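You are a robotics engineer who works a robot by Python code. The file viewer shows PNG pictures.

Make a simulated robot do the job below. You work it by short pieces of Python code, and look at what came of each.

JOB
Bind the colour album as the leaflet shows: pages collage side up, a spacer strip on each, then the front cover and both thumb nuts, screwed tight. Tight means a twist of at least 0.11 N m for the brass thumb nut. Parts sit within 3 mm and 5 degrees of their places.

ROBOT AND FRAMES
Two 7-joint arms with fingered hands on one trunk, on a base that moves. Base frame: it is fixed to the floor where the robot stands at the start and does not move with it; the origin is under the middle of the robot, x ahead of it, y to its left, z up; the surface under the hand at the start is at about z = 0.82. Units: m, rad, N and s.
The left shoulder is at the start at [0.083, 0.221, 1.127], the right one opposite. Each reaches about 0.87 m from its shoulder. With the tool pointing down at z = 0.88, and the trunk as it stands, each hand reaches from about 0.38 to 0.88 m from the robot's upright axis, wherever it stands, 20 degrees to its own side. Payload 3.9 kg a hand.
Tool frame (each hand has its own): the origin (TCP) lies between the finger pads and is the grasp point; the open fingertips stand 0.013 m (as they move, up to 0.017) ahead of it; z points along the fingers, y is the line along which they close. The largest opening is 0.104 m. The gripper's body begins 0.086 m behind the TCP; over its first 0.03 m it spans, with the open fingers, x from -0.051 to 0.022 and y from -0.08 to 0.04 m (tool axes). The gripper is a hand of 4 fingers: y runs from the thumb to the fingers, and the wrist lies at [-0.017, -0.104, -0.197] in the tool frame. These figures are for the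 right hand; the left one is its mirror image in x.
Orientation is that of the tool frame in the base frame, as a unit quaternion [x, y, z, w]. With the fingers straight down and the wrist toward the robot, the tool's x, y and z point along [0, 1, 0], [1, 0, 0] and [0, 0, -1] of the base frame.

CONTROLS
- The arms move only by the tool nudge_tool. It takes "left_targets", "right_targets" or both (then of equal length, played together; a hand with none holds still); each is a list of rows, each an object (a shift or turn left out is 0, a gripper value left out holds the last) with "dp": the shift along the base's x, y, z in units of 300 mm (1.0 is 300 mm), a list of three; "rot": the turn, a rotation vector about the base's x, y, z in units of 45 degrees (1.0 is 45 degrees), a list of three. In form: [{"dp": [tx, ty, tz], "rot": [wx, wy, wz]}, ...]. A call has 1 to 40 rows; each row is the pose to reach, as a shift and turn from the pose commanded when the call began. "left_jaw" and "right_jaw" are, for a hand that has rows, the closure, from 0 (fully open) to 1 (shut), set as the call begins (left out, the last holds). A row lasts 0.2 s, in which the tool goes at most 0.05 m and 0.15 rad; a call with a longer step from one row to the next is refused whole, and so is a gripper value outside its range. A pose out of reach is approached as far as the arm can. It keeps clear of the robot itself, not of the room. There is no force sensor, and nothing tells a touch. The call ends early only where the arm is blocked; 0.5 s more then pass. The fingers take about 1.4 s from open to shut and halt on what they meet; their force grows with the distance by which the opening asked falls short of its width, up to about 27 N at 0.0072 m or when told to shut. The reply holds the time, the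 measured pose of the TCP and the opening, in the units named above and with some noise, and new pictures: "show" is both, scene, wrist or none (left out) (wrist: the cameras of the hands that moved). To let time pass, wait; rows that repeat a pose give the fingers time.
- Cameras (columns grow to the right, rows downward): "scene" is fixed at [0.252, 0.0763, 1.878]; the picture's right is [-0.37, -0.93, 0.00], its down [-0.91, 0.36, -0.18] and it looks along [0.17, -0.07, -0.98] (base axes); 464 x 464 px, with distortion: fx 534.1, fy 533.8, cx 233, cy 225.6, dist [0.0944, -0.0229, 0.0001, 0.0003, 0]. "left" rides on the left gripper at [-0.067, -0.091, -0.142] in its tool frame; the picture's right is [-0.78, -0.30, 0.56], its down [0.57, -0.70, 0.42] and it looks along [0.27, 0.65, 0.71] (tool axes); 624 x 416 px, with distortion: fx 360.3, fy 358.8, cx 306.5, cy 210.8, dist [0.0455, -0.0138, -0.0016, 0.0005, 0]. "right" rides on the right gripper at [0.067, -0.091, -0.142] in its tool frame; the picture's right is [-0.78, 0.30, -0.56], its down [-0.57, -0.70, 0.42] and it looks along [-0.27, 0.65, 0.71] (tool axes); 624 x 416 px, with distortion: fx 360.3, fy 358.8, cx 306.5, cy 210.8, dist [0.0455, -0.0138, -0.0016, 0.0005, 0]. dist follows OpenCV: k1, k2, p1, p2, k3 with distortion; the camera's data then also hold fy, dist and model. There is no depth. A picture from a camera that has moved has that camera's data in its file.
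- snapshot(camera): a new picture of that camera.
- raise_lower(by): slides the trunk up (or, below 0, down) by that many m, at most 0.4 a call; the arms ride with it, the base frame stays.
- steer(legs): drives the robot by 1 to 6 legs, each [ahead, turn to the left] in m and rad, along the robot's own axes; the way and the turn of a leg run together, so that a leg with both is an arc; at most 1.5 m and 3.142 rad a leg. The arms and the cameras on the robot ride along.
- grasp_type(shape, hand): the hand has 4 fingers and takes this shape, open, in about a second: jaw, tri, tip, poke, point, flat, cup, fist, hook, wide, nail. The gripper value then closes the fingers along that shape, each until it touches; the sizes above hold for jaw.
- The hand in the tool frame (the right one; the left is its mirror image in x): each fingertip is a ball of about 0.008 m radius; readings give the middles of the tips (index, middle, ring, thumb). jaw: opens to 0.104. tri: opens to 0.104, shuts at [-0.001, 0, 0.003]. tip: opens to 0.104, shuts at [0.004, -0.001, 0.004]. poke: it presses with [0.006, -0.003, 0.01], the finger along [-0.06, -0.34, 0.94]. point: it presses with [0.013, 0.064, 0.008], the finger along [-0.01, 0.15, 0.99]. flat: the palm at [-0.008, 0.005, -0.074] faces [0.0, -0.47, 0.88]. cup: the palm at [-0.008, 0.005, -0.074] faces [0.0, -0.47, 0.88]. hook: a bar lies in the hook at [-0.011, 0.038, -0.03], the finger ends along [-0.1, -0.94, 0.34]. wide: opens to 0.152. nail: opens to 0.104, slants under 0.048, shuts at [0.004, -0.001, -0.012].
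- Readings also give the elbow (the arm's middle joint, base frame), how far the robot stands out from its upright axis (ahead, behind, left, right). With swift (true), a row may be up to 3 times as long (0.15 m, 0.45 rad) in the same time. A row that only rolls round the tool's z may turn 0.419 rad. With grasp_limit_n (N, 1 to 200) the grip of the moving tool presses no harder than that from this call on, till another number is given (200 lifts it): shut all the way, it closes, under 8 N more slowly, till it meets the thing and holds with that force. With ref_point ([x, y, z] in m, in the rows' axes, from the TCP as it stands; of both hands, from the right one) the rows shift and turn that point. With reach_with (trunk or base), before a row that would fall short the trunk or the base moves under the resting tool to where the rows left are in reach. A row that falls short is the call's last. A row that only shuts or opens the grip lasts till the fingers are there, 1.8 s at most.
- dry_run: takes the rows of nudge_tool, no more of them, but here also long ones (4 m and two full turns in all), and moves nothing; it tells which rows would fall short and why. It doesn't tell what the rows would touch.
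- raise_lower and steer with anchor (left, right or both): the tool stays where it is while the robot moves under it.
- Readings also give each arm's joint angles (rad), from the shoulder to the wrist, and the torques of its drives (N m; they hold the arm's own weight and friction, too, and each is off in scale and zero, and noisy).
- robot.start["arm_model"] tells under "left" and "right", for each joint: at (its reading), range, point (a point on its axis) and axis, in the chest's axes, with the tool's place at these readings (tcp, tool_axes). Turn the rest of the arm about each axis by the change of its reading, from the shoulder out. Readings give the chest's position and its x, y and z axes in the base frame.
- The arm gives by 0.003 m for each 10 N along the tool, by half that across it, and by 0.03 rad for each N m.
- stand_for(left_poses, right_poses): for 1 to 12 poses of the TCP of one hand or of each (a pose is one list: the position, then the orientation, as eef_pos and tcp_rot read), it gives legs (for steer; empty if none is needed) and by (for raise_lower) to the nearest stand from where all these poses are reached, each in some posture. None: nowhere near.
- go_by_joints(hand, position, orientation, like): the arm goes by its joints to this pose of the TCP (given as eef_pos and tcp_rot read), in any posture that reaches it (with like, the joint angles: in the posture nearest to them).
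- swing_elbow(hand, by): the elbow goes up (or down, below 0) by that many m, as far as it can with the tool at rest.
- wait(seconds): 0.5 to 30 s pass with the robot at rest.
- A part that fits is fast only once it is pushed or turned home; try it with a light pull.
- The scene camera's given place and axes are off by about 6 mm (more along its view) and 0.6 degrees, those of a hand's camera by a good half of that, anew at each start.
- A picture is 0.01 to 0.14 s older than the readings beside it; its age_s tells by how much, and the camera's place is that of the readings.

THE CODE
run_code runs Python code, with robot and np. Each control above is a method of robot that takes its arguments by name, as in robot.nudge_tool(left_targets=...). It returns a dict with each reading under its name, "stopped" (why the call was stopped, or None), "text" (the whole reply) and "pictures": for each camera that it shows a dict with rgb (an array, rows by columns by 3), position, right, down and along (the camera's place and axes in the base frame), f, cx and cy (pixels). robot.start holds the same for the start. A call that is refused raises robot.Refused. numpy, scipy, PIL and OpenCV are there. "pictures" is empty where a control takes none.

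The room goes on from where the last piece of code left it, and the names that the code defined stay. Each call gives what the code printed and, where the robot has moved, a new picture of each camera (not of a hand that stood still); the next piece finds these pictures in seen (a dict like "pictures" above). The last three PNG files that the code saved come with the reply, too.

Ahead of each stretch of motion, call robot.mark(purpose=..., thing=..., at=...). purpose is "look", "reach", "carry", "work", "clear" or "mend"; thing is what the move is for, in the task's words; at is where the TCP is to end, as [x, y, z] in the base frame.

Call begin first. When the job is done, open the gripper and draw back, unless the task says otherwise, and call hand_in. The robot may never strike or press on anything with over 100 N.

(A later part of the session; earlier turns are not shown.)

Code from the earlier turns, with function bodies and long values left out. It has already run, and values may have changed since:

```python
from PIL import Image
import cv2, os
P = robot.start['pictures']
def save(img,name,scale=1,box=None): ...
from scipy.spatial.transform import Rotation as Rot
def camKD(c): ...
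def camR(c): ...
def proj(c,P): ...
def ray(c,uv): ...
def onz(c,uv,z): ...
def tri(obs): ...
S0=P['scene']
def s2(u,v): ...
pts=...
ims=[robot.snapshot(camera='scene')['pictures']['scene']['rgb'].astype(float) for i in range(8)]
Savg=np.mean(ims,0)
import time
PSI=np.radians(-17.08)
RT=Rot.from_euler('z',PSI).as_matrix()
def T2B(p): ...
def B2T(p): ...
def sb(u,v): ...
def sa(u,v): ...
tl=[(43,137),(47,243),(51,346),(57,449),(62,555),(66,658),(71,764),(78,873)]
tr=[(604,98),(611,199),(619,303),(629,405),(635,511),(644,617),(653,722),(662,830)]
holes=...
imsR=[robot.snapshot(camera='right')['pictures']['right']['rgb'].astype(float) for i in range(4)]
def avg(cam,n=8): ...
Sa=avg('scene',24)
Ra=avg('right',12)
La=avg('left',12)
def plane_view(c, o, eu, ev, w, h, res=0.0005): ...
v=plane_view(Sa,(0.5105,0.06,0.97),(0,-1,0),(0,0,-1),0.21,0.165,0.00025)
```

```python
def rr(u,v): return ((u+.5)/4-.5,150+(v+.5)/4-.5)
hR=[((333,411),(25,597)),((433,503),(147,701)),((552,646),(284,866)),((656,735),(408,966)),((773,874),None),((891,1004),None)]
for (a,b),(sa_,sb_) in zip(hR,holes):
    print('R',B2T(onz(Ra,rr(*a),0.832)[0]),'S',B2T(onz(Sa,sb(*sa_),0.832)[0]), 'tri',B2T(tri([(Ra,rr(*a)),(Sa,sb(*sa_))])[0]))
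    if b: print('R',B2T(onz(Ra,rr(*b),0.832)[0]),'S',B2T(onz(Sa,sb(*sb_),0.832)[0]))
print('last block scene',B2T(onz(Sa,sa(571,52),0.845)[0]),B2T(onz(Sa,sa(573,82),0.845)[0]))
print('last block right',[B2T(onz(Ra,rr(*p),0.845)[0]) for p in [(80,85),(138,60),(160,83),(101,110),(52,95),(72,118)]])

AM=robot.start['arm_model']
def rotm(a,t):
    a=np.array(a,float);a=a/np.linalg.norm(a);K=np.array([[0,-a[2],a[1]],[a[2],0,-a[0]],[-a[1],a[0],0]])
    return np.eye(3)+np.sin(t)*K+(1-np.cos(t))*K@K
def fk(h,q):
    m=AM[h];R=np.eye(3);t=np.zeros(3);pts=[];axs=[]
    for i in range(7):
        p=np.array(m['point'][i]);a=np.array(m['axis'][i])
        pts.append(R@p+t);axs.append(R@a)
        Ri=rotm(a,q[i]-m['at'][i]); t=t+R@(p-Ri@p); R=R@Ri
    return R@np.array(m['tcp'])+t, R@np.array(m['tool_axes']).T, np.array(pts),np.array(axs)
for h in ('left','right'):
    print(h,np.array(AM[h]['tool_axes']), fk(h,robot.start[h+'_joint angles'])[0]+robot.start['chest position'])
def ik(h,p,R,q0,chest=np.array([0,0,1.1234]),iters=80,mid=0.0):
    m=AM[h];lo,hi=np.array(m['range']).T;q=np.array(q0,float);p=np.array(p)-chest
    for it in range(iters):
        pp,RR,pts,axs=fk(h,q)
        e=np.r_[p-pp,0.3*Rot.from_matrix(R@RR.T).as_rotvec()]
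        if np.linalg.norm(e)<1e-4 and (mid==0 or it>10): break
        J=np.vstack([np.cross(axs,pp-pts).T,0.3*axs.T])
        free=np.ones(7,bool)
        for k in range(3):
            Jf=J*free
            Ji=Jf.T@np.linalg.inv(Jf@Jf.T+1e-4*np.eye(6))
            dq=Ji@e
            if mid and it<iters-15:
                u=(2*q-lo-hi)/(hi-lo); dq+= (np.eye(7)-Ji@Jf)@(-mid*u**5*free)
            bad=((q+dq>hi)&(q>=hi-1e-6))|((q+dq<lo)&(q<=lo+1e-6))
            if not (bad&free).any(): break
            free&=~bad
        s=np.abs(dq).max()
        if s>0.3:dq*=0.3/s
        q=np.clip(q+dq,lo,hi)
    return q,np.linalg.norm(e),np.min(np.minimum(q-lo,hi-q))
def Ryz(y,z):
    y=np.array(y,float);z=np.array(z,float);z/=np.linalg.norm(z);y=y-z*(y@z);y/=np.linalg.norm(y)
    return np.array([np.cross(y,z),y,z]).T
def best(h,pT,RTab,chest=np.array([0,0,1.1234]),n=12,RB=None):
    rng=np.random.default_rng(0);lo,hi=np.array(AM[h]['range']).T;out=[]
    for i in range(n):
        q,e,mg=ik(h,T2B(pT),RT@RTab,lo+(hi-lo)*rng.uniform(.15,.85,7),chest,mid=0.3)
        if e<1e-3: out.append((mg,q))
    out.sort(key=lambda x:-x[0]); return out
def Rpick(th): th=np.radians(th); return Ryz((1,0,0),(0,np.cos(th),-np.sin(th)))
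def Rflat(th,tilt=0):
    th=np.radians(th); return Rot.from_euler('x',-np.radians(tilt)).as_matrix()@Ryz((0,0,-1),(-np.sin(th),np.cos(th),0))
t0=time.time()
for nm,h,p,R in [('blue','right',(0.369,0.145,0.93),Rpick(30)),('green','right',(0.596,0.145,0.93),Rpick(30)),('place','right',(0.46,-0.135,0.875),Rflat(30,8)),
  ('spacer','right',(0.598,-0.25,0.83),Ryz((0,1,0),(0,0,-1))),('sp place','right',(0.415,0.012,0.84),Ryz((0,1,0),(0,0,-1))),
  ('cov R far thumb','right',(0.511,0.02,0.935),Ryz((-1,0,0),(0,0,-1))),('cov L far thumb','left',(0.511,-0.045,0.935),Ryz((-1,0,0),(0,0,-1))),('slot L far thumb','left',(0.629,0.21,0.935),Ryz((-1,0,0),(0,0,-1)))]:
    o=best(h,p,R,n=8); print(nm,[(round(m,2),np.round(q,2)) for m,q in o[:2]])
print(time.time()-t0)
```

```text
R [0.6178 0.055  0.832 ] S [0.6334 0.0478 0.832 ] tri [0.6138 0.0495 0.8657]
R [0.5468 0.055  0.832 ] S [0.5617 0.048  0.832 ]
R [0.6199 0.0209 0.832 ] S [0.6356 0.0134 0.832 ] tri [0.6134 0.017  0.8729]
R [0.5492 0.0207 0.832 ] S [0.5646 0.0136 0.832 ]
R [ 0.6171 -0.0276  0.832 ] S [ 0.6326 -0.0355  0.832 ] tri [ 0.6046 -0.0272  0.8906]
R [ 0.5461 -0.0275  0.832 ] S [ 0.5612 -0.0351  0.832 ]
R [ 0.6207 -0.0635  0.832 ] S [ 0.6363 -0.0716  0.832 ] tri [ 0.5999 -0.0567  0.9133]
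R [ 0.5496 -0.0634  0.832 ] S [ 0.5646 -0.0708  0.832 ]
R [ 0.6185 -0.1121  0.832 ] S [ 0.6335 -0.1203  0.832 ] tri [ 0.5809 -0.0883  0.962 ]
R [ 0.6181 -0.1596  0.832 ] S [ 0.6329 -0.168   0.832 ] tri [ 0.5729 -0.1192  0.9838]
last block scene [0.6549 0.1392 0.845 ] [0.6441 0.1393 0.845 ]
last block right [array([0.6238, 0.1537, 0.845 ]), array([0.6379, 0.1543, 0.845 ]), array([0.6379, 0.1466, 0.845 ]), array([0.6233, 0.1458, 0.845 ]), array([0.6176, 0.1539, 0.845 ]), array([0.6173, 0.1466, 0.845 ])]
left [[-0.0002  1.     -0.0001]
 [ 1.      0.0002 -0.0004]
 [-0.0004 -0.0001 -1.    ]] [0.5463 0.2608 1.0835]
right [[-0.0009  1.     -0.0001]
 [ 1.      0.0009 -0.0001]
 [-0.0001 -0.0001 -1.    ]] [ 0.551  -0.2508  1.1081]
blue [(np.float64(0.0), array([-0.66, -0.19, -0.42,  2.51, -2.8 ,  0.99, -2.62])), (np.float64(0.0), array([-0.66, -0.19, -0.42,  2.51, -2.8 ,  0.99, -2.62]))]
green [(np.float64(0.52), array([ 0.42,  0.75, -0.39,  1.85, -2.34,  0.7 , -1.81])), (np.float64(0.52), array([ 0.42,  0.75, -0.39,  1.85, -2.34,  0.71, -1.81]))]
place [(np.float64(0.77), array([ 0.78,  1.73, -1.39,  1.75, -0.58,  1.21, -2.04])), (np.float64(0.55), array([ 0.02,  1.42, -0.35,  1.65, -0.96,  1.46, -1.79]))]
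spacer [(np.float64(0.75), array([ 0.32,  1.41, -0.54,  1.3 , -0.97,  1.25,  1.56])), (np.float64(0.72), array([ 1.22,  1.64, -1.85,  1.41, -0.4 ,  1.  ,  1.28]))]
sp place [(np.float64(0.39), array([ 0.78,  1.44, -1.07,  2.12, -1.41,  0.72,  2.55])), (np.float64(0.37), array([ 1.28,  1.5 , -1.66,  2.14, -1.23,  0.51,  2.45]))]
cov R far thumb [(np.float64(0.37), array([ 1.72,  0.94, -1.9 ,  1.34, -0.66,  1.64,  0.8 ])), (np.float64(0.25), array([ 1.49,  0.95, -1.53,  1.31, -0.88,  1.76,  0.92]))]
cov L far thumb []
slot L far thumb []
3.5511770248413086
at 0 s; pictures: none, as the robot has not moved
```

```python
def Rdown(a): # a: azimuth of tool y in table frame (deg)
    a=np.radians(a); return Ryz((np.cos(a),np.sin(a),0),(0,0,-1))
poses=[('blue',(0.356,0.15,0.925),Rpick(30)),('pink',(0.42,0.15,0.925),Rpick(30)),('green',(0.583,0.15,0.925),Rpick(30)),('slot9',(0.617,0.15,0.93),Rpick(30)),
('place',(0.445,-0.13,0.87),Rflat(30,8)),
('sp8 +Y',(0.585,-0.25,0.83),Rdown(90)),('sp1 +Y',(0.585,0.055,0.83),Rdown(90)),('sppl +Y',(0.402,0.018,0.84),Rdown(90)),
('sp8 -Y',(0.585,-0.25,0.83),Rdown(-90)),('sp1 -Y',(0.585,0.055,0.83),Rdown(-90)),('sppl -Y',(0.402,0.018,0.84),Rdown(-90)),
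('cov',(0.498,-0.04,0.94),Rdown(180)),('cov up',(0.498,-0.04,1.0),Rdown(180)),('cov slot',(0.617,0.22,0.94),Rdown(0)),('cov slot up',(0.617,0.22,1.0),Rdown(0)),
('nut2',(0.64,0.232,0.83),Rdown(0)),('nut a180',(0.366,0.018,0.86),Rdown(180)),('nut a0',(0.366,0.018,0.86),Rdown(0)),('nut a-60',(0.366,0.018,0.86),Rdown(-60))]
def bestnat(h,pT,RTab,chest,n=5):
    rng=np.random.default_rng(1);out=[]
    for i in range(n):
        q0=np.array([0.7,1.2,-0.7,1.6,1.6,-1.2,0])+rng.normal(size=7)*[.4,.3,.5,.2,.6,.1,1.2]
        q,e,mg=ik(h,T2B(pT),RT@RTab,q0,chest,mid=0.3,iters=60)
        if e<1e-3 and q[5]<0: out.append((mg,q))
    out.sort(key=lambda x:-x[0]); return out
for dz in (0.0,0.1,0.18):
    ch=np.array([0,0,1.1234+dz]);print('dz',dz)
    for nm,p,R in poses:
        o=bestnat('right',p,R,ch)
        if o:
            el=fk('right',o[0][1])[2][3]+ch
            print('  ',nm,round(o[0][0],2),np.round(o[0][1],2),'elbow',np.round(B2T(el),2))
        else: print('  ',nm,'none')
```

```text
dz 0.0
   blue none
   pink 0.07 [-0.2   0.23 -0.72  2.45 -0.13 -1.    1.4 ] elbow [ 0.11 -0.25  0.84]
   green 0.44 [ 0.25  0.44 -0.48  2.07  0.32 -0.88  1.48] elbow [ 0.26 -0.26  0.87]
   slot9 0.54 [ 0.32  0.41 -0.43  1.97  0.4  -0.88  1.4 ] elbow [ 0.28 -0.25  0.88]
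   place 0.5 [-0.02  1.56 -0.21  2.02  2.29 -1.31  1.63] elbow [ 0.24 -0.46  1.11]
   sp8 +Y 0.8 [ 0.2   1.47 -0.29  1.7   2.06 -1.2  -1.2 ] elbow [ 0.27 -0.45  1.09]
   sp1 +Y 0.73 [ 0.65  0.82 -0.61  1.78  1.37 -1.22 -0.52] elbow [ 0.37 -0.31  0.98]
   sppl +Y 0.06 [-0.96  2.5   0.66  2.42  1.58 -0.12  0.03] elbow [ 0.33 -0.32  1.28]
   sp8 -Y 0.25 [ 1.1   1.45 -1.43  2.02  1.2  -1.75  2.72] elbow [ 0.35 -0.39  1.15]
   sp1 -Y 0.03 [ 1.82  0.48 -2.03  1.43  1.92 -1.57  2.97] elbow [ 0.42 -0.1   1.21]
   sppl -Y 0.0 [ 2.53  0.11 -2.37  2.05  2.67 -0.96  3.  ] elbow [0.27 0.   1.34]
   cov 0.19 [ 1.31  1.15 -1.13  1.79  2.26 -1.81 -1.84] elbow [ 0.41 -0.32  1.16]
   cov up 0.15 [ 1.49  1.19 -1.2   1.76  2.4  -1.86 -1.82] elbow [ 0.4  -0.31  1.2 ]
   cov slot 0.45 [ 1.4   0.51 -1.26  1.53  0.83 -1.56  1.59] elbow [ 0.44 -0.14  1.11]
   cov slot up 0.42 [ 1.53  0.55 -1.25  1.53  0.96 -1.59  1.57] elbow [ 0.44 -0.14  1.15]
   nut2 0.61 [ 1.2   0.34 -1.26  1.27  0.6  -1.4   1.54] elbow [ 0.41 -0.11  1.04]
   nut a180 0.35 [ 0.99  1.   -1.    2.17  2.02 -1.62 -1.5 ] elbow [ 0.4  -0.31  1.07]
   nut a0 0.1 [-0.38 -0.13 -0.9   2.41 -0.87 -1.7   0.58] elbow [ 0.03 -0.15  0.85]
   nut a-60 none
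dz 0.1
   blue 0.25 [-0.2   0.64 -1.    2.27 -0.64 -0.67  2.13] elbow [ 0.13 -0.35  0.98]
   pink 0.32 [-0.05  0.68 -0.92  2.19 -0.43 -0.64  2.12] elbow [ 0.18 -0.35  0.98]
   green 0.64 [ 0.19  0.51 -0.63  1.87  0.19 -0.57  1.6 ] elbow [ 0.25 -0.29  0.97]
   slot9 0.73 [ 0.28  0.53 -0.62  1.79  0.28 -0.54  1.58] elbow [ 0.27 -0.28  0.98]
   place 0.64 [ 0.03  1.31 -0.39  1.87  2.03 -1.31  1.57] elbow [ 0.24 -0.45  1.14]
   sp8 +Y 0.88 [ 0.22  1.29 -0.43  1.56  1.93 -1.12 -1.31] elbow [ 0.28 -0.43  1.14]
   sp1 +Y 0.89 [ 0.55  0.69 -0.65  1.62  1.26 -1.12 -0.67] elbow [ 0.34 -0.29  1.04]
   sppl +Y 0.24 [-0.15  0.35 -0.37  2.27  0.73 -1.5  -0.69] elbow [ 0.14 -0.28  0.95]
   sp8 -Y 0.22 [ 0.6   1.19 -1.05  1.82  0.87 -1.79  2.66] elbow [ 0.34 -0.39  1.14]
   sp1 -Y 0.02 [ 1.28  0.44 -1.59  1.26  1.35 -1.79  2.98] elbow [ 0.43 -0.13  1.16]
   sppl -Y none
   cov 0.28 [ 1.1   1.05 -1.13  1.76  2.05 -1.73 -1.9 ] elbow [ 0.41 -0.31  1.2 ]
   cov up 0.23 [ 1.22  1.11 -1.12  1.79  2.18 -1.78 -1.86] elbow [ 0.41 -0.31  1.23]
   cov slot 0.54 [ 1.19  0.41 -1.26  1.43  0.6  -1.47  1.59] elbow [ 0.42 -0.13  1.14]
   cov slot up 0.48 [ 1.31  0.47 -1.26  1.5   0.74 -1.53  1.59] elbow [ 0.43 -0.14  1.18]
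   nut2 0.59 [ 1.05  0.19 -1.27  1.02  0.43 -1.23  1.53] elbow [ 0.38 -0.09  1.09]
   nut a180 0.46 [ 0.85  0.9  -1.13  2.05  1.78 -1.54 -1.61] elbow [ 0.39 -0.3   1.12]
   nut a0 0.21 [-0.26  0.34 -0.92  2.3  -0.59 -1.6   1.09] elbow [ 0.09 -0.28  0.95]
   nut a-60 0.08 [-0.34 -0.32 -0.76  1.89 -1.12 -1.92  1.62] elbow [ 0.04 -0.1   0.96]
dz 0.18
   blue 0.51 [-0.34  0.49 -0.89  2.   -0.82 -0.39  2.19] elbow [ 0.08 -0.33  1.05]
   pink 0.55 [-0.27  0.39 -0.77  1.96 -0.41 -0.39  1.78] elbow [ 0.1  -0.3   1.03]
   green 0.76 [ 0.12  0.36 -0.59  1.67  0.21 -0.4   1.4 ] elbow [ 0.21 -0.26  1.03]
   slot9 0.79 [ 0.22  0.39 -0.59  1.58  0.31 -0.39  1.38] elbow [ 0.25 -0.25  1.04]
   place 0.77 [ 0.26  1.27 -0.8   1.67  2.09 -1.15  1.39] elbow [ 0.28 -0.43  1.21]
   sp8 +Y 0.94 [ 0.29  1.14 -0.57  1.36  1.9  -1.06 -1.45] elbow [ 0.29 -0.41  1.18]
   sp1 +Y 1.09 [ 0.62  0.7  -0.89  1.43  1.38 -0.88 -0.78] elbow [ 0.36 -0.28  1.13]
   sppl +Y 0.45 [-0.21  0.24 -0.37  2.07  0.65 -1.37 -0.89] elbow [ 0.11 -0.26  1.02]
   sp8 -Y 0.29 [ 0.2   0.09  0.06  1.35 -0.54 -1.72  1.81] elbow [ 0.23 -0.19  1.03]
   sp1 -Y 0.17 [ 1.03  0.23 -1.39  0.93  0.99 -1.78  2.83] elbow [ 0.38 -0.11  1.16]
   sppl -Y 0.01 [-0.07 -0.36 -0.48  1.46 -0.84 -2.    2.23] elbow [ 0.11 -0.08  1.04]
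   cov 0.34 [ 0.97  0.94 -1.14  1.65  1.89 -1.67 -1.98] elbow [ 0.4  -0.3   1.23]
   cov up 0.29 [ 1.07  1.03 -1.13  1.74  2.01 -1.71 -1.92] elbow [ 0.41 -0.31  1.27]
   cov slot 0.65 [ 1.04  0.3  -1.26  1.27  0.44 -1.36  1.58] elbow [ 0.4  -0.12  1.17]
   cov slot up 0.56 [ 1.15  0.39 -1.26  1.4   0.56 -1.44  1.59] elbow [ 0.41 -0.13  1.21]
   nut2 0.39 [ 0.98 -0.01 -1.29  0.64  0.34 -1.    1.53] elbow [ 0.34 -0.05  1.14]
   nut a180 0.52 [ 0.75  0.8  -1.21  1.89  1.63 -1.48 -1.72] elbow [ 0.38 -0.29  1.16]
   nut a0 0.44 [-0.5   0.13 -0.78  2.07 -0.75 -1.23  0.98] elbow [ 0.01 -0.24  1.04]
   nut a-60 0.17 [-0.31 -0.19 -0.75  1.74 -0.94 -1.84  1.83] elbow [ 0.05 -0.14  1.03]
at 0 s; pictures: none, as the robot has not moved
```

```python
def evalstand(X,Y,hd,dz,verbose=False):
    Rb=Rot.from_euler('z',np.radians(hd)).as_matrix() # robot->table
    res=[]
    for nm,p,R in poses:
        if '-Y' in nm: continue
        pr=Rb.T@(np.array(p)-[X,Y,0]); Rr=Rb.T@R
        out=[]
        for q7 in (-1.5,0,1.5):
            q,e,mg=ik('right',pr,Rr,[0.6,0.9,-0.7,1.6,1.2,-1.1,q7],np.array([0,0,1.1234+dz]),mid=0.3,iters=50)
            if e<1e-3 and q[5]<0: out.append((mg,q))
        out.sort(key=lambda x:-x[0])
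        res.append((nm,round(float(out[0][0]),2) if out else None))
        if verbose and out: print('  ',nm,round(out[0][0],2),np.round(out[0][1],2),np.round(Rb@(fk('right',out[0][1])[2][3]+[0,0,1.1234+dz])+[X,Y,0],2))
    return res
for st in [(-0.08,-0.025,17,0.1),(-0.12,-0.035,17,0.06),(-0.06,0.0,0,0.1),(-0.12,-0.02,0,0.06),(-0.12,-0.02,0,0.12),(-0.1,0.08,0,0.1)]:
    print(st,evalstand(*st))
```

```text
(-0.08, -0.025, 17, 0.1) [('blue', 0.38), ('pink', 0.5), ('green', 0.91), ('slot9', 0.91), ('place', 0.55), ('sp8 +Y', 0.71), ('sp1 +Y', 0.97), ('sppl +Y', 0.47), ('cov', 0.2), ('cov up', 0.17), ('cov slot', 0.6), ('cov slot up', 0.67), ('nut2', None), ('nut a180', 0.39), ('nut a0', 0.41), ('nut a-60', 0.04)]
(-0.12, -0.035, 17, 0.06) [('blue', 0.38), ('pink', 0.52), ('green', 0.93), ('slot9', 0.92), ('place', 0.47), ('sp8 +Y', 0.61), ('sp1 +Y', 0.86), ('sppl +Y', 0.55), ('cov', 0.11), ('cov up', 0.05), ('cov slot', 0.34), ('cov slot up', 0.49), ('nut2', None), ('nut a180', 0.33), ('nut a0', 0.32), ('nut a-60', 0.01)]
(-0.06, 0.0, 0, 0.1) [('blue', 0.46), ('pink', 0.6), ('green', 0.7), ('slot9', 0.68), ('place', 0.46), ('sp8 +Y', 0.62), ('sp1 +Y', 0.58), ('sppl +Y', 0.62), ('cov', 0.15), ('cov up', 0.1), ('cov slot', None), ('cov slot up', 0.18), ('nut2', None), ('nut a180', 0.35), ('nut a0', 0.47), ('nut a-60', 0.06)]
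(-0.12, -0.02, 0, 0.06) [('blue', 0.54), ('pink', 0.71), ('green', 0.64), ('slot9', 0.6), ('place', 0.37), ('sp8 +Y', None), ('sp1 +Y', None), ('sppl +Y', 0.8), ('cov', None), ('cov up', None), ('cov slot', None), ('cov slot up', None), ('nut2', None), ('nut a180', 0.26), ('nut a0', 0.44), ('nut a-60', 0.18)]
(-0.12, -0.02, 0, 0.12) [('blue', 0.68), ('pink', 0.68), ('green', 0.58), ('slot9', 0.53), ('place', 0.4), ('sp8 +Y', None), ('sp1 +Y', None), ('sppl +Y', 0.92), ('cov', None), ('cov up', None), ('cov slot', None), ('cov slot up', None), ('nut2', None), ('nut a180', 0.29), ('nut a0', 0.54), ('nut a-60', 0.12)]
(-0.1, 0.08, 0, 0.1) [('blue', 0.38), ('pink', 0.54), ('green', 0.87), ('slot9', 0.83), ('place', 0.32), ('sp8 +Y', None), ('sp1 +Y', None), ('sppl +Y', 0.69), ('cov', 0.06), ('cov up', 0.01), ('cov slot', 0.36), ('cov slot up', 0.44), ('nut2', None), ('nut a180', 0.31), ('nut a0', 0.43), ('nut a-60', 0.14)]
at 0 s; pictures: none, as the robot has not moved
```

```python
br=B2T(onz(Ra,(176,266),0.82)[0]); print('leaflet BR',br)
def onY(c,uv,Y):
    d=B2T(ray(c,uv)[0]);p=B2T(c['position']);return p+d*(Y-p[1])/d[1]
def onX(c,uv,X):
    d=B2T(ray(c,uv)[0]);p=B2T(c['position']);return p+d*(X-p[0])/d[0]
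print('TR',onY(Ra,(375,89),br[1]),'back foot',B2T(onz(Ra,(270,193),0.82)[0]))
print('leaflet BL',B2T(onz(La,(407,166),0.82)[0]))
print('wall',B2T(onz(Ra,(275,182),0.82)[0]),B2T(onz(La,(358,77),0.82)[0]))
print('printer',[B2T(onz(La,p,0.88)[0]) for p in [(350,249),(456,214),(494,325),(362,348)]])
ch=np.array([0,0,1.1234+0.15])
q0=np.array(robot.start['right_joint angles'])
for tgt in [(0.498,-0.04,1.06),(0.48,-0.08,1.12)]:
    o=bestnat('right',tgt,Rdown(180),ch,8); q1=o[0][1]; print(o[0])
    for s in np.linspace(0,1,11):
        p,R,pts,_=fk('right',q0+(q1-q0)*s); print(round(s,1),B2T(p+ch),B2T(R[:,2]),B2T(pts[5]+ch))
```

```text
leaflet BR [ 0.6853 -0.0147  0.82  ]
TR [ 0.8555 -0.0147  1.0738] back foot [ 0.8779 -0.0166  0.82  ]
leaflet BL [0.6915 0.4045 0.82  ]
wall [ 0.902  -0.0077  0.82  ] [0.9152 0.447  0.82  ]
printer [array([0.5649, 0.4778, 0.88  ]), array([0.5652, 0.358 , 0.88  ]), array([0.4552, 0.3577, 0.88  ]), array([0.456 , 0.4795, 0.88  ])]
(np.float64(0.2598524943814169), array([ 1.316 ,  1.1404, -1.2145,  1.7864,  2.2326, -1.7473, -1.8841]))
0.0 [ 0.601  -0.0775  1.2581] [-0.0005 -0.0015 -1.    ] [ 0.5062 -0.124   1.4547]
0.1 [0.5519 0.0304 1.2976] [-0.1951  0.4339 -0.8796] [ 0.5039 -0.1151  1.4599]
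0.2 [0.5192 0.0966 1.3819] [-0.3974  0.7607 -0.5133] [ 0.5102 -0.1102  1.4651]
0.3 [0.5349 0.1155 1.4758] [-0.4332  0.9013 -0.0017] [ 0.5251 -0.1072  1.4662]
0.4 [0.6041 0.0991 1.5328] [-0.2122  0.8644  0.4558] [ 0.5466 -0.1037  1.4597]
0.5 [0.6998 0.0681 1.5188] [0.2097 0.7212 0.6602] [ 0.5711 -0.0979  1.4435]
0.6 [0.7762 0.0399 1.4296] [0.6527 0.5543 0.5165] [ 0.5942 -0.0887  1.4171]
0.7 [0.7925 0.0209 1.2942] [0.9072 0.4118 0.0858] [ 0.6116 -0.0757  1.3819]
0.8 [0.7347 0.0068 1.1614] [ 0.8467  0.2929 -0.4441] [ 0.6197 -0.0597  1.3408]
0.9 [ 0.6222 -0.0115  1.0765] [ 0.4933  0.1655 -0.854 ] [ 0.6167 -0.0417  1.2975]
1.0 [ 0.498 -0.04   1.06 ] [ 0.0002  0.     -1.    ] [ 0.6024 -0.0232  1.2565]
(np.float64(0.18969318839577665), array([ 1.3859,  1.3246, -1.1765,  1.9062,  2.3635, -1.8174, -1.87  ]))
0.0 [ 0.601  -0.0775  1.2581] [-0.0005 -0.0015 -1.    ] [ 0.5062 -0.124   1.4547]
0.1 [0.5482 0.0292 1.3048] [-0.1854  0.44   -0.8786] [ 0.4985 -0.1175  1.4654]
0.2 [0.5112 0.0924 1.3966] [-0.3853  0.7699 -0.5087] [ 0.4999 -0.1157  1.4764]
0.3 [0.5228 0.106  1.4981] [-0.4225  0.9063  0.009 ] [ 0.5106 -0.1163  1.4835]
0.4 [0.5892 0.0826 1.5624] [-0.202   0.8577  0.4728] [ 0.5287 -0.1171  1.4833]
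0.5 [0.6835 0.0442 1.5545] [0.2224 0.6994 0.6793] [ 0.5508 -0.1159  1.4735]
0.6 [0.7593 0.0096 1.4699] [0.6684 0.5203 0.5315] [ 0.5726 -0.1116  1.4537]
0.7 [ 0.7749 -0.0137  1.3385] [0.9226 0.3744 0.0928] [ 0.5897 -0.1035  1.4248]
0.8 [ 0.7159 -0.0301  1.2103] [ 0.8567  0.2627 -0.4439] [ 0.5985 -0.0921  1.3896]
0.9 [ 0.6028 -0.0496  1.1308] [ 0.496   0.15   -0.8553] [ 0.5969 -0.0783  1.3521]
1.0 [ 0.48 -0.08  1.12] [ 0.0002  0.0001 -1.    ] [ 0.5844 -0.0632  1.3165]
at 0 s; pictures: none, as the robot has not moved
```

```python
def bestbr(h,pT,RTab,chest,seed,sign,n=6):
    rng=np.random.default_rng(1);out=[]
    for i in range(n):
        q0=np.array(seed)+rng.normal(size=7)*[.4,.3,.5,.2,.6,.1,1.2]
        q,e,mg=ik(h,T2B(pT),RT@RTab,q0,chest,mid=0.3,iters=60)
        if e<1e-3 and q[5]*sign>0: out.append((mg,q))
    out.sort(key=lambda x:-x[0]); return out
extra=[('mid -Y',(0.55,0.08,1.0),Rdown(-90)),('mid -135',(0.52,0.0,1.0),Rdown(-135))]
for dz in (0.08,0.16):
    ch=np.array([0,0,1.1234+dz]);print('dz',dz)
    for nm,p,R in poses+extra:
        o=bestbr('right',p,R,ch,[1.0,1.2,-1.0,1.7,-1.5,1.2,-1.0],1)
        if o:
            el=fk('right',o[0][1])[2][3]+ch
            print('  ',nm,round(o[0][0],2),np.round(o[0][1],2),'elbow',np.round(B2T(el),2))
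        else: print('  ',nm,'none')
    for nm,p,R in poses:
        if '-Y' in nm or 'nut' in nm:
            o=bestbr('left',p,R,ch,[0.7,0.8,-0.5,1.8,0,-1.2,0.6],-1)
            print('  L',nm,(round(o[0][0],2),np.round(o[0][1],2)) if o else None)
```

```text
dz 0.08
   blue 0.08 [-0.56  0.2  -0.43  2.35 -2.79  0.66 -2.31] elbow [ 0.01 -0.27  0.95]
   pink 0.14 [-0.29  0.31 -0.35  2.23 -2.72  0.71 -2.14] elbow [ 0.1  -0.28  0.93]
   green 0.44 [ 0.32  0.69 -0.48  1.76 -2.43  0.53 -1.85] elbow [ 0.29 -0.32  0.99]
   slot9 0.54 [ 0.47  0.77 -0.59  1.64 -2.33  0.45 -1.81] elbow [ 0.33 -0.32  1.03]
   place 0.85 [ 0.71  1.59 -1.49  1.66 -0.59  1.08 -2.15] elbow [ 0.3  -0.43  1.21]
   sp8 +Y 0.56 [ 0.14  0.96 -0.04  1.2  -1.53  1.45  1.55] elbow [ 0.26 -0.4   1.04]
   sp1 +Y 0.78 [ 0.54  0.61 -0.43  1.27 -1.84  1.22  2.09] elbow [ 0.34 -0.27  1.01]
   sppl +Y 0.5 [ 0.08  0.86 -0.41  2.01 -1.92  1.14  2.41] elbow [ 0.24 -0.38  1.01]
   sp8 -Y 0.55 [ 1.34  1.27 -1.82  1.53 -1.85  1.46 -0.66] elbow [ 0.39 -0.35  1.24]
   sp1 -Y 0.36 [ 1.5   0.4  -1.87  0.89 -1.53  1.64 -0.51] elbow [ 0.43 -0.11  1.19]
   sppl -Y 0.41 [ 1.56  0.6  -1.89  1.68 -1.5   1.6   0.07] elbow [ 0.44 -0.15  1.23]
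   cov 0.48 [ 1.56  1.07 -1.89  1.46 -0.79  1.53  0.74] elbow [ 0.42 -0.28  1.27]
   cov up 0.4 [ 1.69  1.13 -1.9   1.5  -0.74  1.61  0.77] elbow [ 0.41 -0.29  1.3 ]
   cov slot 0.84 [ 1.71  0.47 -1.72  1.15 -1.9   1.13 -1.65] elbow [ 0.43 -0.1   1.27]
   cov slot up 0.81 [ 1.79  0.53 -1.68  1.18 -1.83  1.19 -1.71] elbow [ 0.42 -0.11  1.3 ]
   nut2 0.66 [ 1.44  0.26 -1.61  0.81 -2.12  1.03 -1.73] elbow [ 0.41 -0.07  1.17]
   nut a180 0.72 [ 1.42  0.95 -1.85  1.75 -0.93  1.2   1.04] elbow [ 0.43 -0.26  1.22]
   nut a0 0.19 [ 1.83  0.69 -2.06  2.32 -2.28  1.33 -0.64] elbow [ 0.43 -0.16  1.31]
   nut a-60 0.42 [ 1.67  0.58 -1.91  1.95 -1.7   1.59 -0.1 ] elbow [ 0.44 -0.14  1.26]
   mid -Y 0.2 [ 1.87  0.55 -1.92  1.18 -1.27  1.8  -0.45] elbow [ 0.42 -0.12  1.31]
   mid -135 0.19 [ 1.78  0.83 -1.93  1.32 -0.98  1.82  0.18] elbow [ 0.43 -0.2   1.31]
  L sp8 -Y None
  L sp1 -Y (np.float64(0.58), array([ 1.14,  0.18, -1.04,  0.95,  1.63, -1.16, -1.1 ]))
  L sppl -Y (np.float64(0.58), array([ 0.71,  0.48, -1.06,  1.94,  1.19, -1.19, -0.56]))
  L nut2 (np.float64(0.77), array([ 0.75,  0.37, -0.83,  1.33,  0.44, -1.04,  0.63]))
  L nut a180 (np.float64(0.38), array([ 1.35,  0.25, -1.43,  1.55,  1.96, -1.62, -1.9 ]))
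  L nut a0 (np.float64(0.41), array([ 0.13,  0.16, -1.18,  2.09, -0.34, -1.59,  0.88]))
  L nut a-60 (np.float64(0.35), array([ 0.09,  0.13, -0.85,  2.16,  0.4 , -1.51, -0.32]))
dz 0.16
   blue 0.2 [-0.54  0.25 -0.46  2.1  -2.66  0.4  -2.43] elbow [ 0.02 -0.28  1.03]
   pink 0.25 [-0.33  0.3  -0.4   2.   -2.62  0.46 -2.31] elbow [ 0.08 -0.28  1.01]
   green 0.52 [ 0.27  0.6  -0.55  1.55 -2.34  0.33 -2.06] elbow [ 0.28 -0.3   1.05]
   slot9 0.63 [ 0.43  0.69 -0.68  1.44 -2.23  0.25 -2.01] elbow [ 0.32 -0.3   1.08]
   place 0.87 [ 0.34  1.32 -1.08  1.42 -0.82  1.14 -2.13] elbow [ 0.29 -0.43  1.2 ]
   sp8 +Y 0.61 [ 0.17  0.81 -0.04  1.   -1.64  1.4   1.39] elbow [ 0.27 -0.37  1.09]
   sp1 +Y 0.9 [ 0.5   0.51 -0.45  1.08 -1.85  1.11  1.92] elbow [ 0.33 -0.25  1.07]
   sppl +Y 0.67 [ 0.02  0.75 -0.48  1.84 -1.98  1.02  2.24] elbow [ 0.22 -0.36  1.06]
   sp8 -Y 0.67 [ 1.2   1.11 -1.83  1.35 -1.89  1.34 -0.62] elbow [ 0.4  -0.32  1.27]
   sp1 -Y 0.44 [ 1.32  0.24 -1.84  0.61 -1.63  1.57 -0.58] elbow [ 0.41 -0.08  1.21]
   sppl -Y 0.46 [ 1.39  0.49 -1.9   1.5  -1.63  1.55  0.05] elbow [ 0.43 -0.14  1.25]
   cov 0.56 [ 1.39  0.97 -1.85  1.35 -0.87  1.45  0.7 ] elbow [ 0.43 -0.27  1.3 ]
   cov up 0.5 [ 1.52  1.05 -1.88  1.44 -0.81  1.51  0.73] elbow [ 0.42 -0.28  1.33]
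   cov slot 0.78 [ 1.52  0.38 -1.66  1.05 -2.08  1.09 -1.62] elbow [ 0.43 -0.09  1.28]
   cov slot up 0.84 [ 1.61  0.46 -1.62  1.14 -2.02  1.17 -1.66] elbow [ 0.43 -0.11  1.32]
   nut2 0.46 [ 1.31  0.07 -1.64  0.49 -2.15  0.88 -1.79] elbow [ 0.38 -0.04  1.2 ]
   nut a180 0.79 [ 1.2   0.84 -1.77  1.57 -1.07  1.18  1.  ] elbow [ 0.42 -0.25  1.24]
   nut a0 0.37 [ 1.67  0.5  -2.16  2.15 -2.43  1.3  -0.52] elbow [ 0.43 -0.12  1.33]
   nut a-60 0.45 [ 1.48  0.47 -1.95  1.79 -1.86  1.56 -0.09] elbow [ 0.43 -0.13  1.27]
   mid -Y 0.28 [ 1.71  0.48 -1.9   1.11 -1.37  1.73 -0.41] elbow [ 0.43 -0.11  1.34]
   mid -135 0.27 [ 1.61  0.76 -1.88  1.26 -1.08  1.73  0.19] elbow [ 0.44 -0.19  1.34]
  L sp8 -Y None
  L sp1 -Y None
  L sppl -Y (np.float64(0.75), array([ 0.62,  0.42, -1.12,  1.76,  1.13, -1.08, -0.7 ]))
  L nut2 (np.float64(0.69), array([ 0.72,  0.29, -0.9 ,  1.1 ,  0.38, -0.84,  0.64]))
  L nut a180 (np.float64(0.45), array([ 1.24,  0.15, -1.52,  1.39,  1.84, -1.56, -2.  ]))
  L nut a0 (np.float64(0.59), array([ 0.07,  0.22, -1.21,  1.93, -0.38, -1.37,  0.97]))
  L nut a-60 (np.float64(0.49), array([-0.04,  0.09, -0.84,  1.99,  0.34, -1.32, -0.49]))
at 0 s; pictures: none, as the robot has not moved
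```

```python
LOG=[]
def st(r):
    global cur
    cur=r; LOG.append({k:v for k,v in r.items() if k not in('pictures','text')})
    return r
def pose(h,r=None):
    r=r or cur
    return B2T(r[h+'_eef_pos']), RT.T@Rot.from_quat(r[h+'_tcp_rot']).as_matrix()
cur=robot.start
CAP={'S0':(Sa,None),'R0':(Ra,robot.start),'L0':(La,robot.start)}
robot.mark(purpose='reach',thing='front cover',at=list(T2B((0.498,-0.04,0.94))))
r=st(robot.raise_lower(by=0.15))
print(r['text'])
R1=avg('right',8);L1=avg('left',8);S1=avg('scene',8)
CAP['R1']=(R1,r);CAP['L1']=(L1,r);CAP['S1']=(S1,r)
save(R1['rgb'],'a.png',3,(0,0,400,416));save(L1['rgb'],'b.png',3,(280,0,624,416))
```

```text
t: 2.3
left_eef_pos: [0.5484, 0.2595, 1.2309]
left_tcp_rot: [0.707, 0.707, -0.001, 0.0]
left_opening: 0.1039
left_shape: jaw
left_fingertips: [[-0.012, 0.0592, 0.0035], [0.0111, 0.0598, 0.0041], [0.0349, 0.0601, 0.0004], [0.0006, -0.0597, 0.001]]
left_joint angles: [0.709, 0.764, -0.044, 2.145, 0.796, -2.011, 0.627]
left_joint torques: [16.42, 8.35, 8.88, 2.35, -1.0, 0.46, -0.05]
left_elbow: [0.2757, 0.3929, 1.1425]
right_eef_pos: [0.5523, -0.2495, 1.2567]
right_tcp_rot: [0.706, 0.708, 0.0, -0.001]
right_opening: 0.1036
right_shape: jaw
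right_fingertips: [[0.0118, 0.0591, 0.0025], [-0.0111, 0.0594, 0.0033], [-0.0348, 0.0596, 0.0], [-0.0004, -0.0597, 0.0009]]
right_joint angles: [1.126, 1.494, -0.595, 1.791, -1.702, 1.449, -2.559]
right_joint torques: [11.96, 9.21, 6.89, -2.57, 0.59, -0.52, -0.03]
right_elbow: [0.211, -0.4834, 1.331]
trunk travel left (down, up): [-0.725, 0.215]
robot x, y, heading: [0.0017, -0.0024, -0.002]
stands out: [0.63, 0.235, 0.474, 0.547]
chest position: [0.0002, 0.0001, 1.2711]
chest axes: [[1.0, 0.0, -0.0005], [0.0, 1.0, 0.0001], [0.0005, -0.0001, 1.0]]
at 2 s; pictures: scene, right, left, a.png, b.png
```

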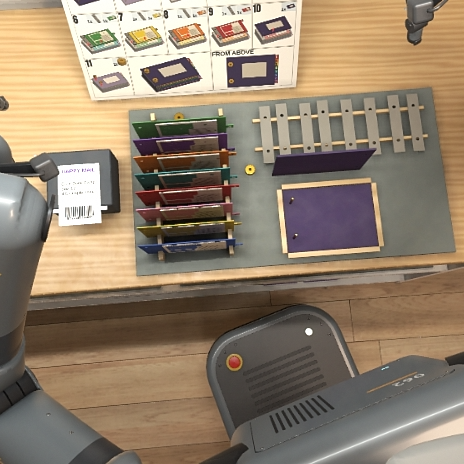

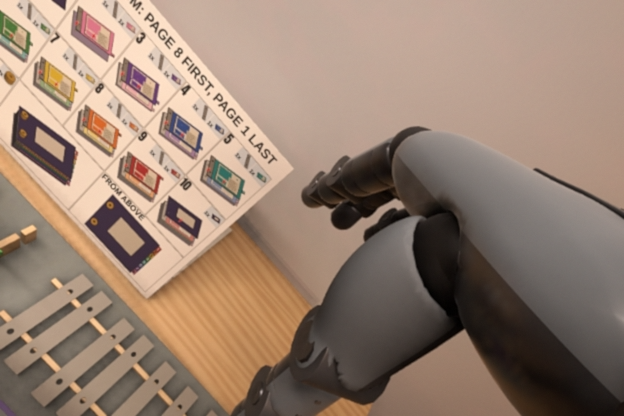

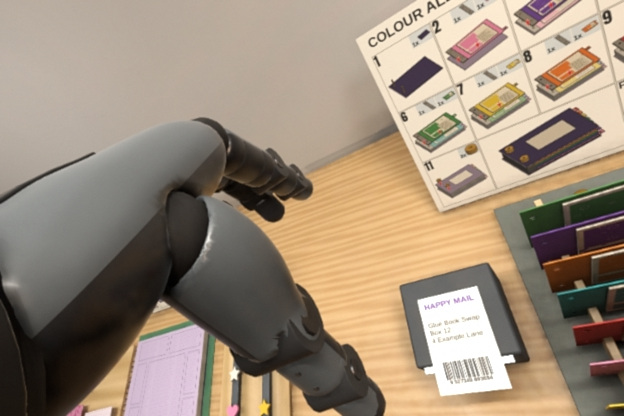

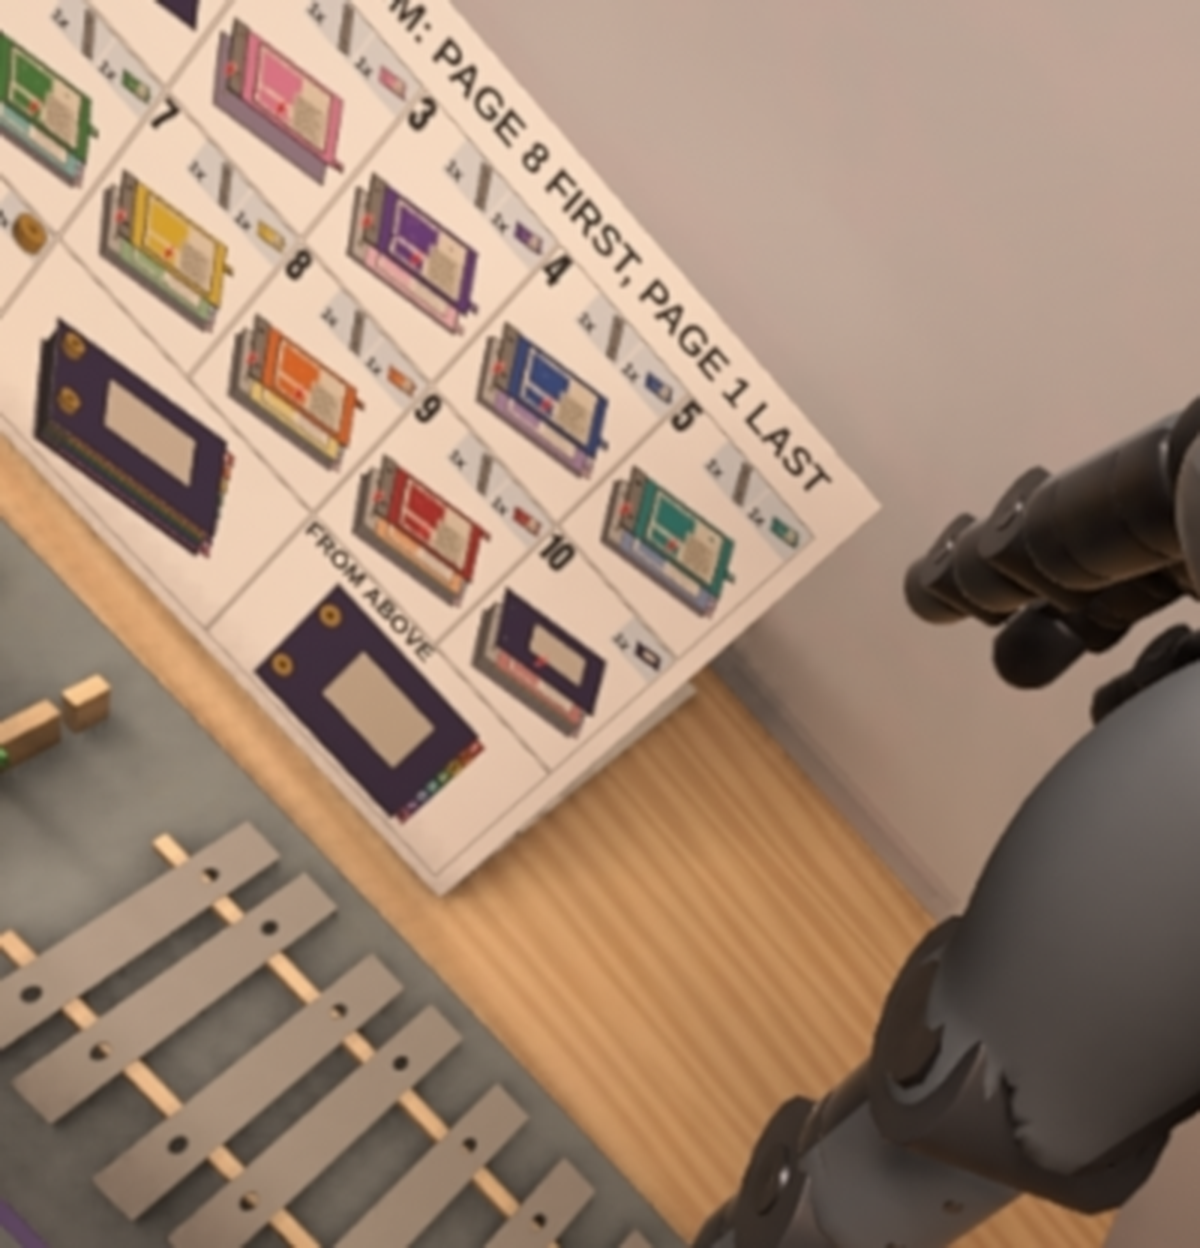

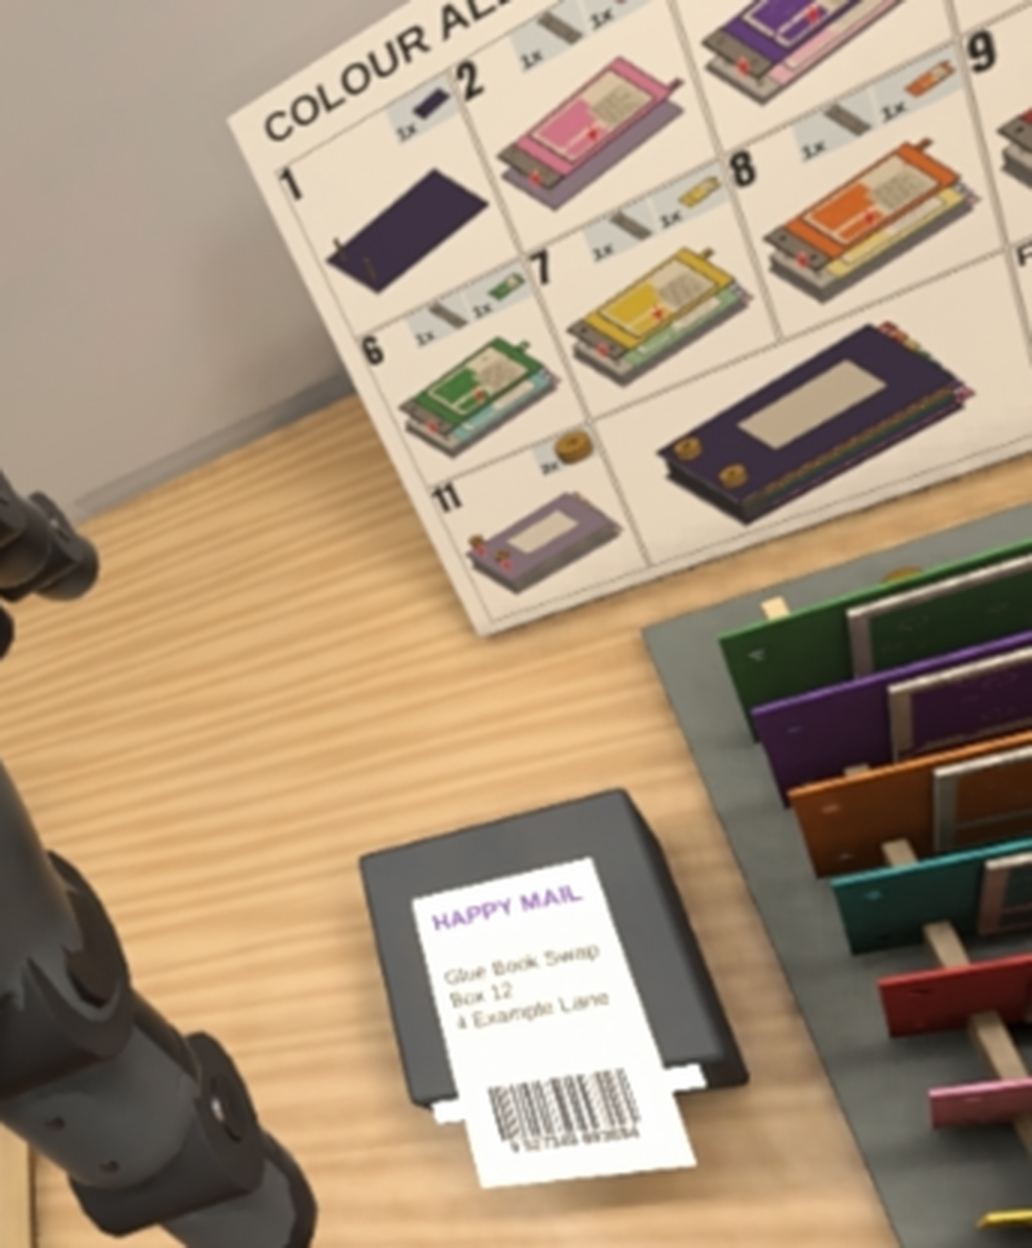

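```python
def quatB(RTab): return Rot.from_matrix(RT@RTab).as_quat()
CH=np.array([0,0,1.2725])
tgt=(0.498,-0.04,1.10)
o=bestnat('right',tgt,Rdown(180),CH,8); q1=o[0][1]; print(o[0])
try:
    r=st(robot.go_by_joints(hand='right',position=list(T2B(tgt)),orientation=list(quatB(Rdown(180))),like=list(q1)))
    print(r['text'])
except robot.Refused as e: print('refused',e)
```

```text
(np.float64(0.20747343972443755), array([ 1.3874,  1.1676, -1.1965,  1.7835,  2.3062, -1.7997, -1.8545]))
t: 8.7
left_eef_pos: [0.5476, 0.2604, 1.2318]
left_tcp_rot: [0.707, 0.707, 0.0, 0.0]
left_opening: 0.1039
left_shape: jaw
left_fingertips: [[-0.012, 0.0592, 0.0035], [0.0111, 0.0598, 0.0041], [0.0349, 0.0601, 0.0004], [0.0006, -0.0597, 0.001]]
left_joint angles: [0.702, 0.763, -0.045, 2.15, 0.792, -2.005, 0.627]
left_joint torques: [16.32, 7.39, 8.74, 2.78, -1.08, 0.49, -0.07]
left_elbow: [0.2745, 0.3981, 1.1446]
right_eef_pos: [0.4642, -0.1845, 1.1001]
right_tcp_rot: [-0.595, 0.804, -0.001, -0.002]
right_opening: 0.1038
right_shape: jaw
right_fingertips: [[0.0118, 0.0591, 0.0025], [-0.0111, 0.0594, 0.0033], [-0.0348, 0.0596, 0.0], [-0.0004, -0.0597, 0.0009]]
right_joint angles: [1.33, 1.154, -1.124, 1.787, 2.278, -1.829, -1.827]
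right_joint torques: [14.39, 7.46, 6.9, -1.65, 0.04, -0.25, 0.0]
right_elbow: [0.2963, -0.4225, 1.31]
trunk travel left (down, up): [-0.725, 0.215]
robot x, y, heading: [0.0017, -0.0024, -0.002]
stands out: [0.627, 0.235, 0.474, 0.488]
chest position: [-0.0011, 0.0002, 1.2733]
chest axes: [[1.0, 0.0, 0.0], [0.0, 1.0, 0.0], [0.0, 0.0, 1.0]]
at 9 s; pictures: scene, right
```

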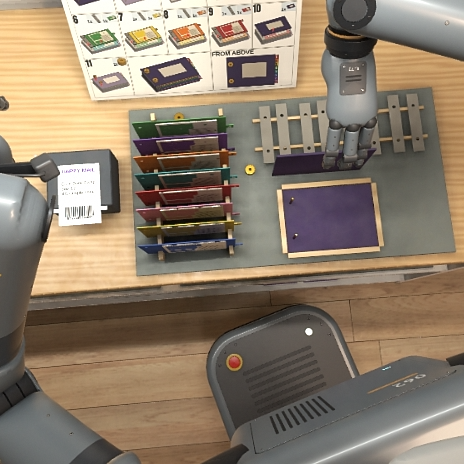

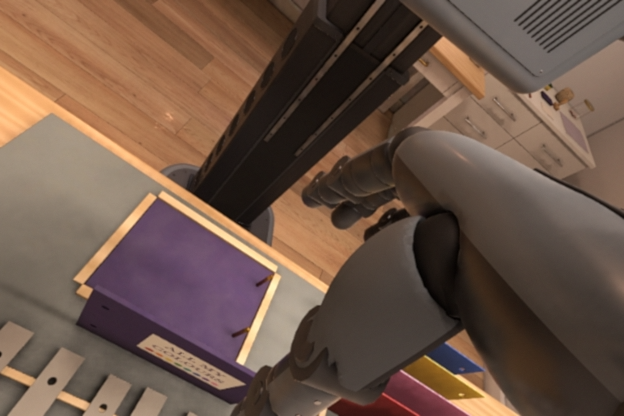

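```python
R2=avg('right',10);S2=avg('scene',8)
CAP['R2']=(R2,cur);CAP['S2']=(S2,cur)
from PIL import ImageDraw
def zoom(c,box,sc,name,marks=None,grid=True,gain=1.0,lines=None,gamma=1.0):
    a=np.clip(255*(np.clip(np.asarray(c['rgb'],float)*gain,0,255)/255)**gamma,0,255).astype(np.uint8)
    x0,y0,x1,y1=[int(round(b)) for b in box]
    im=Image.fromarray(a).crop((x0,y0,x1,y1)).resize((int((x1-x0)*sc),int((y1-y0)*sc)),Image.BICUBIC)
    d=ImageDraw.Draw(im)
    f=lambda u,v:((u-x0+.5)*sc-.5,(v-y0+.5)*sc-.5)
    if grid:
        step=10 if sc>=5 else 20
        for u in range((x0//step+1)*step,x1,step):
            x=f(u,0)[0]; d.line([(x,0),(x,6)],fill=(0,255,255)); d.text((x-8,7),str(u),fill=(0,255,255))
        for v in range((y0//step+1)*step,y1,step):
            y=f(0,v)[1]; d.line([(0,y),(6,y)],fill=(0,255,255)); d.text((8,y-5),str(v),fill=(0,255,255))
    for m in (marks if marks is not None else []):
        x,y=f(m[0],m[1]); col=m[2] if len(m)>2 else (0,255,0)
        d.line([(x-4,y),(x+4,y)],fill=col);d.line([(x,y-4),(x,y+4)],fill=col)
    for L in (lines or []):
        col=(0,255,0)
        if isinstance(L,tuple): L,col=L
        d.line([f(*p) for p in L],fill=col)
    if name: im.save(name)
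    return im
zoom(R2,(0,180,300,416),5,'a.png',gamma=0.8)
zoom(S2,(310,0,400,185),6,'b.png')
```

```text
at 9 s; pictures: a.png, b.png
```

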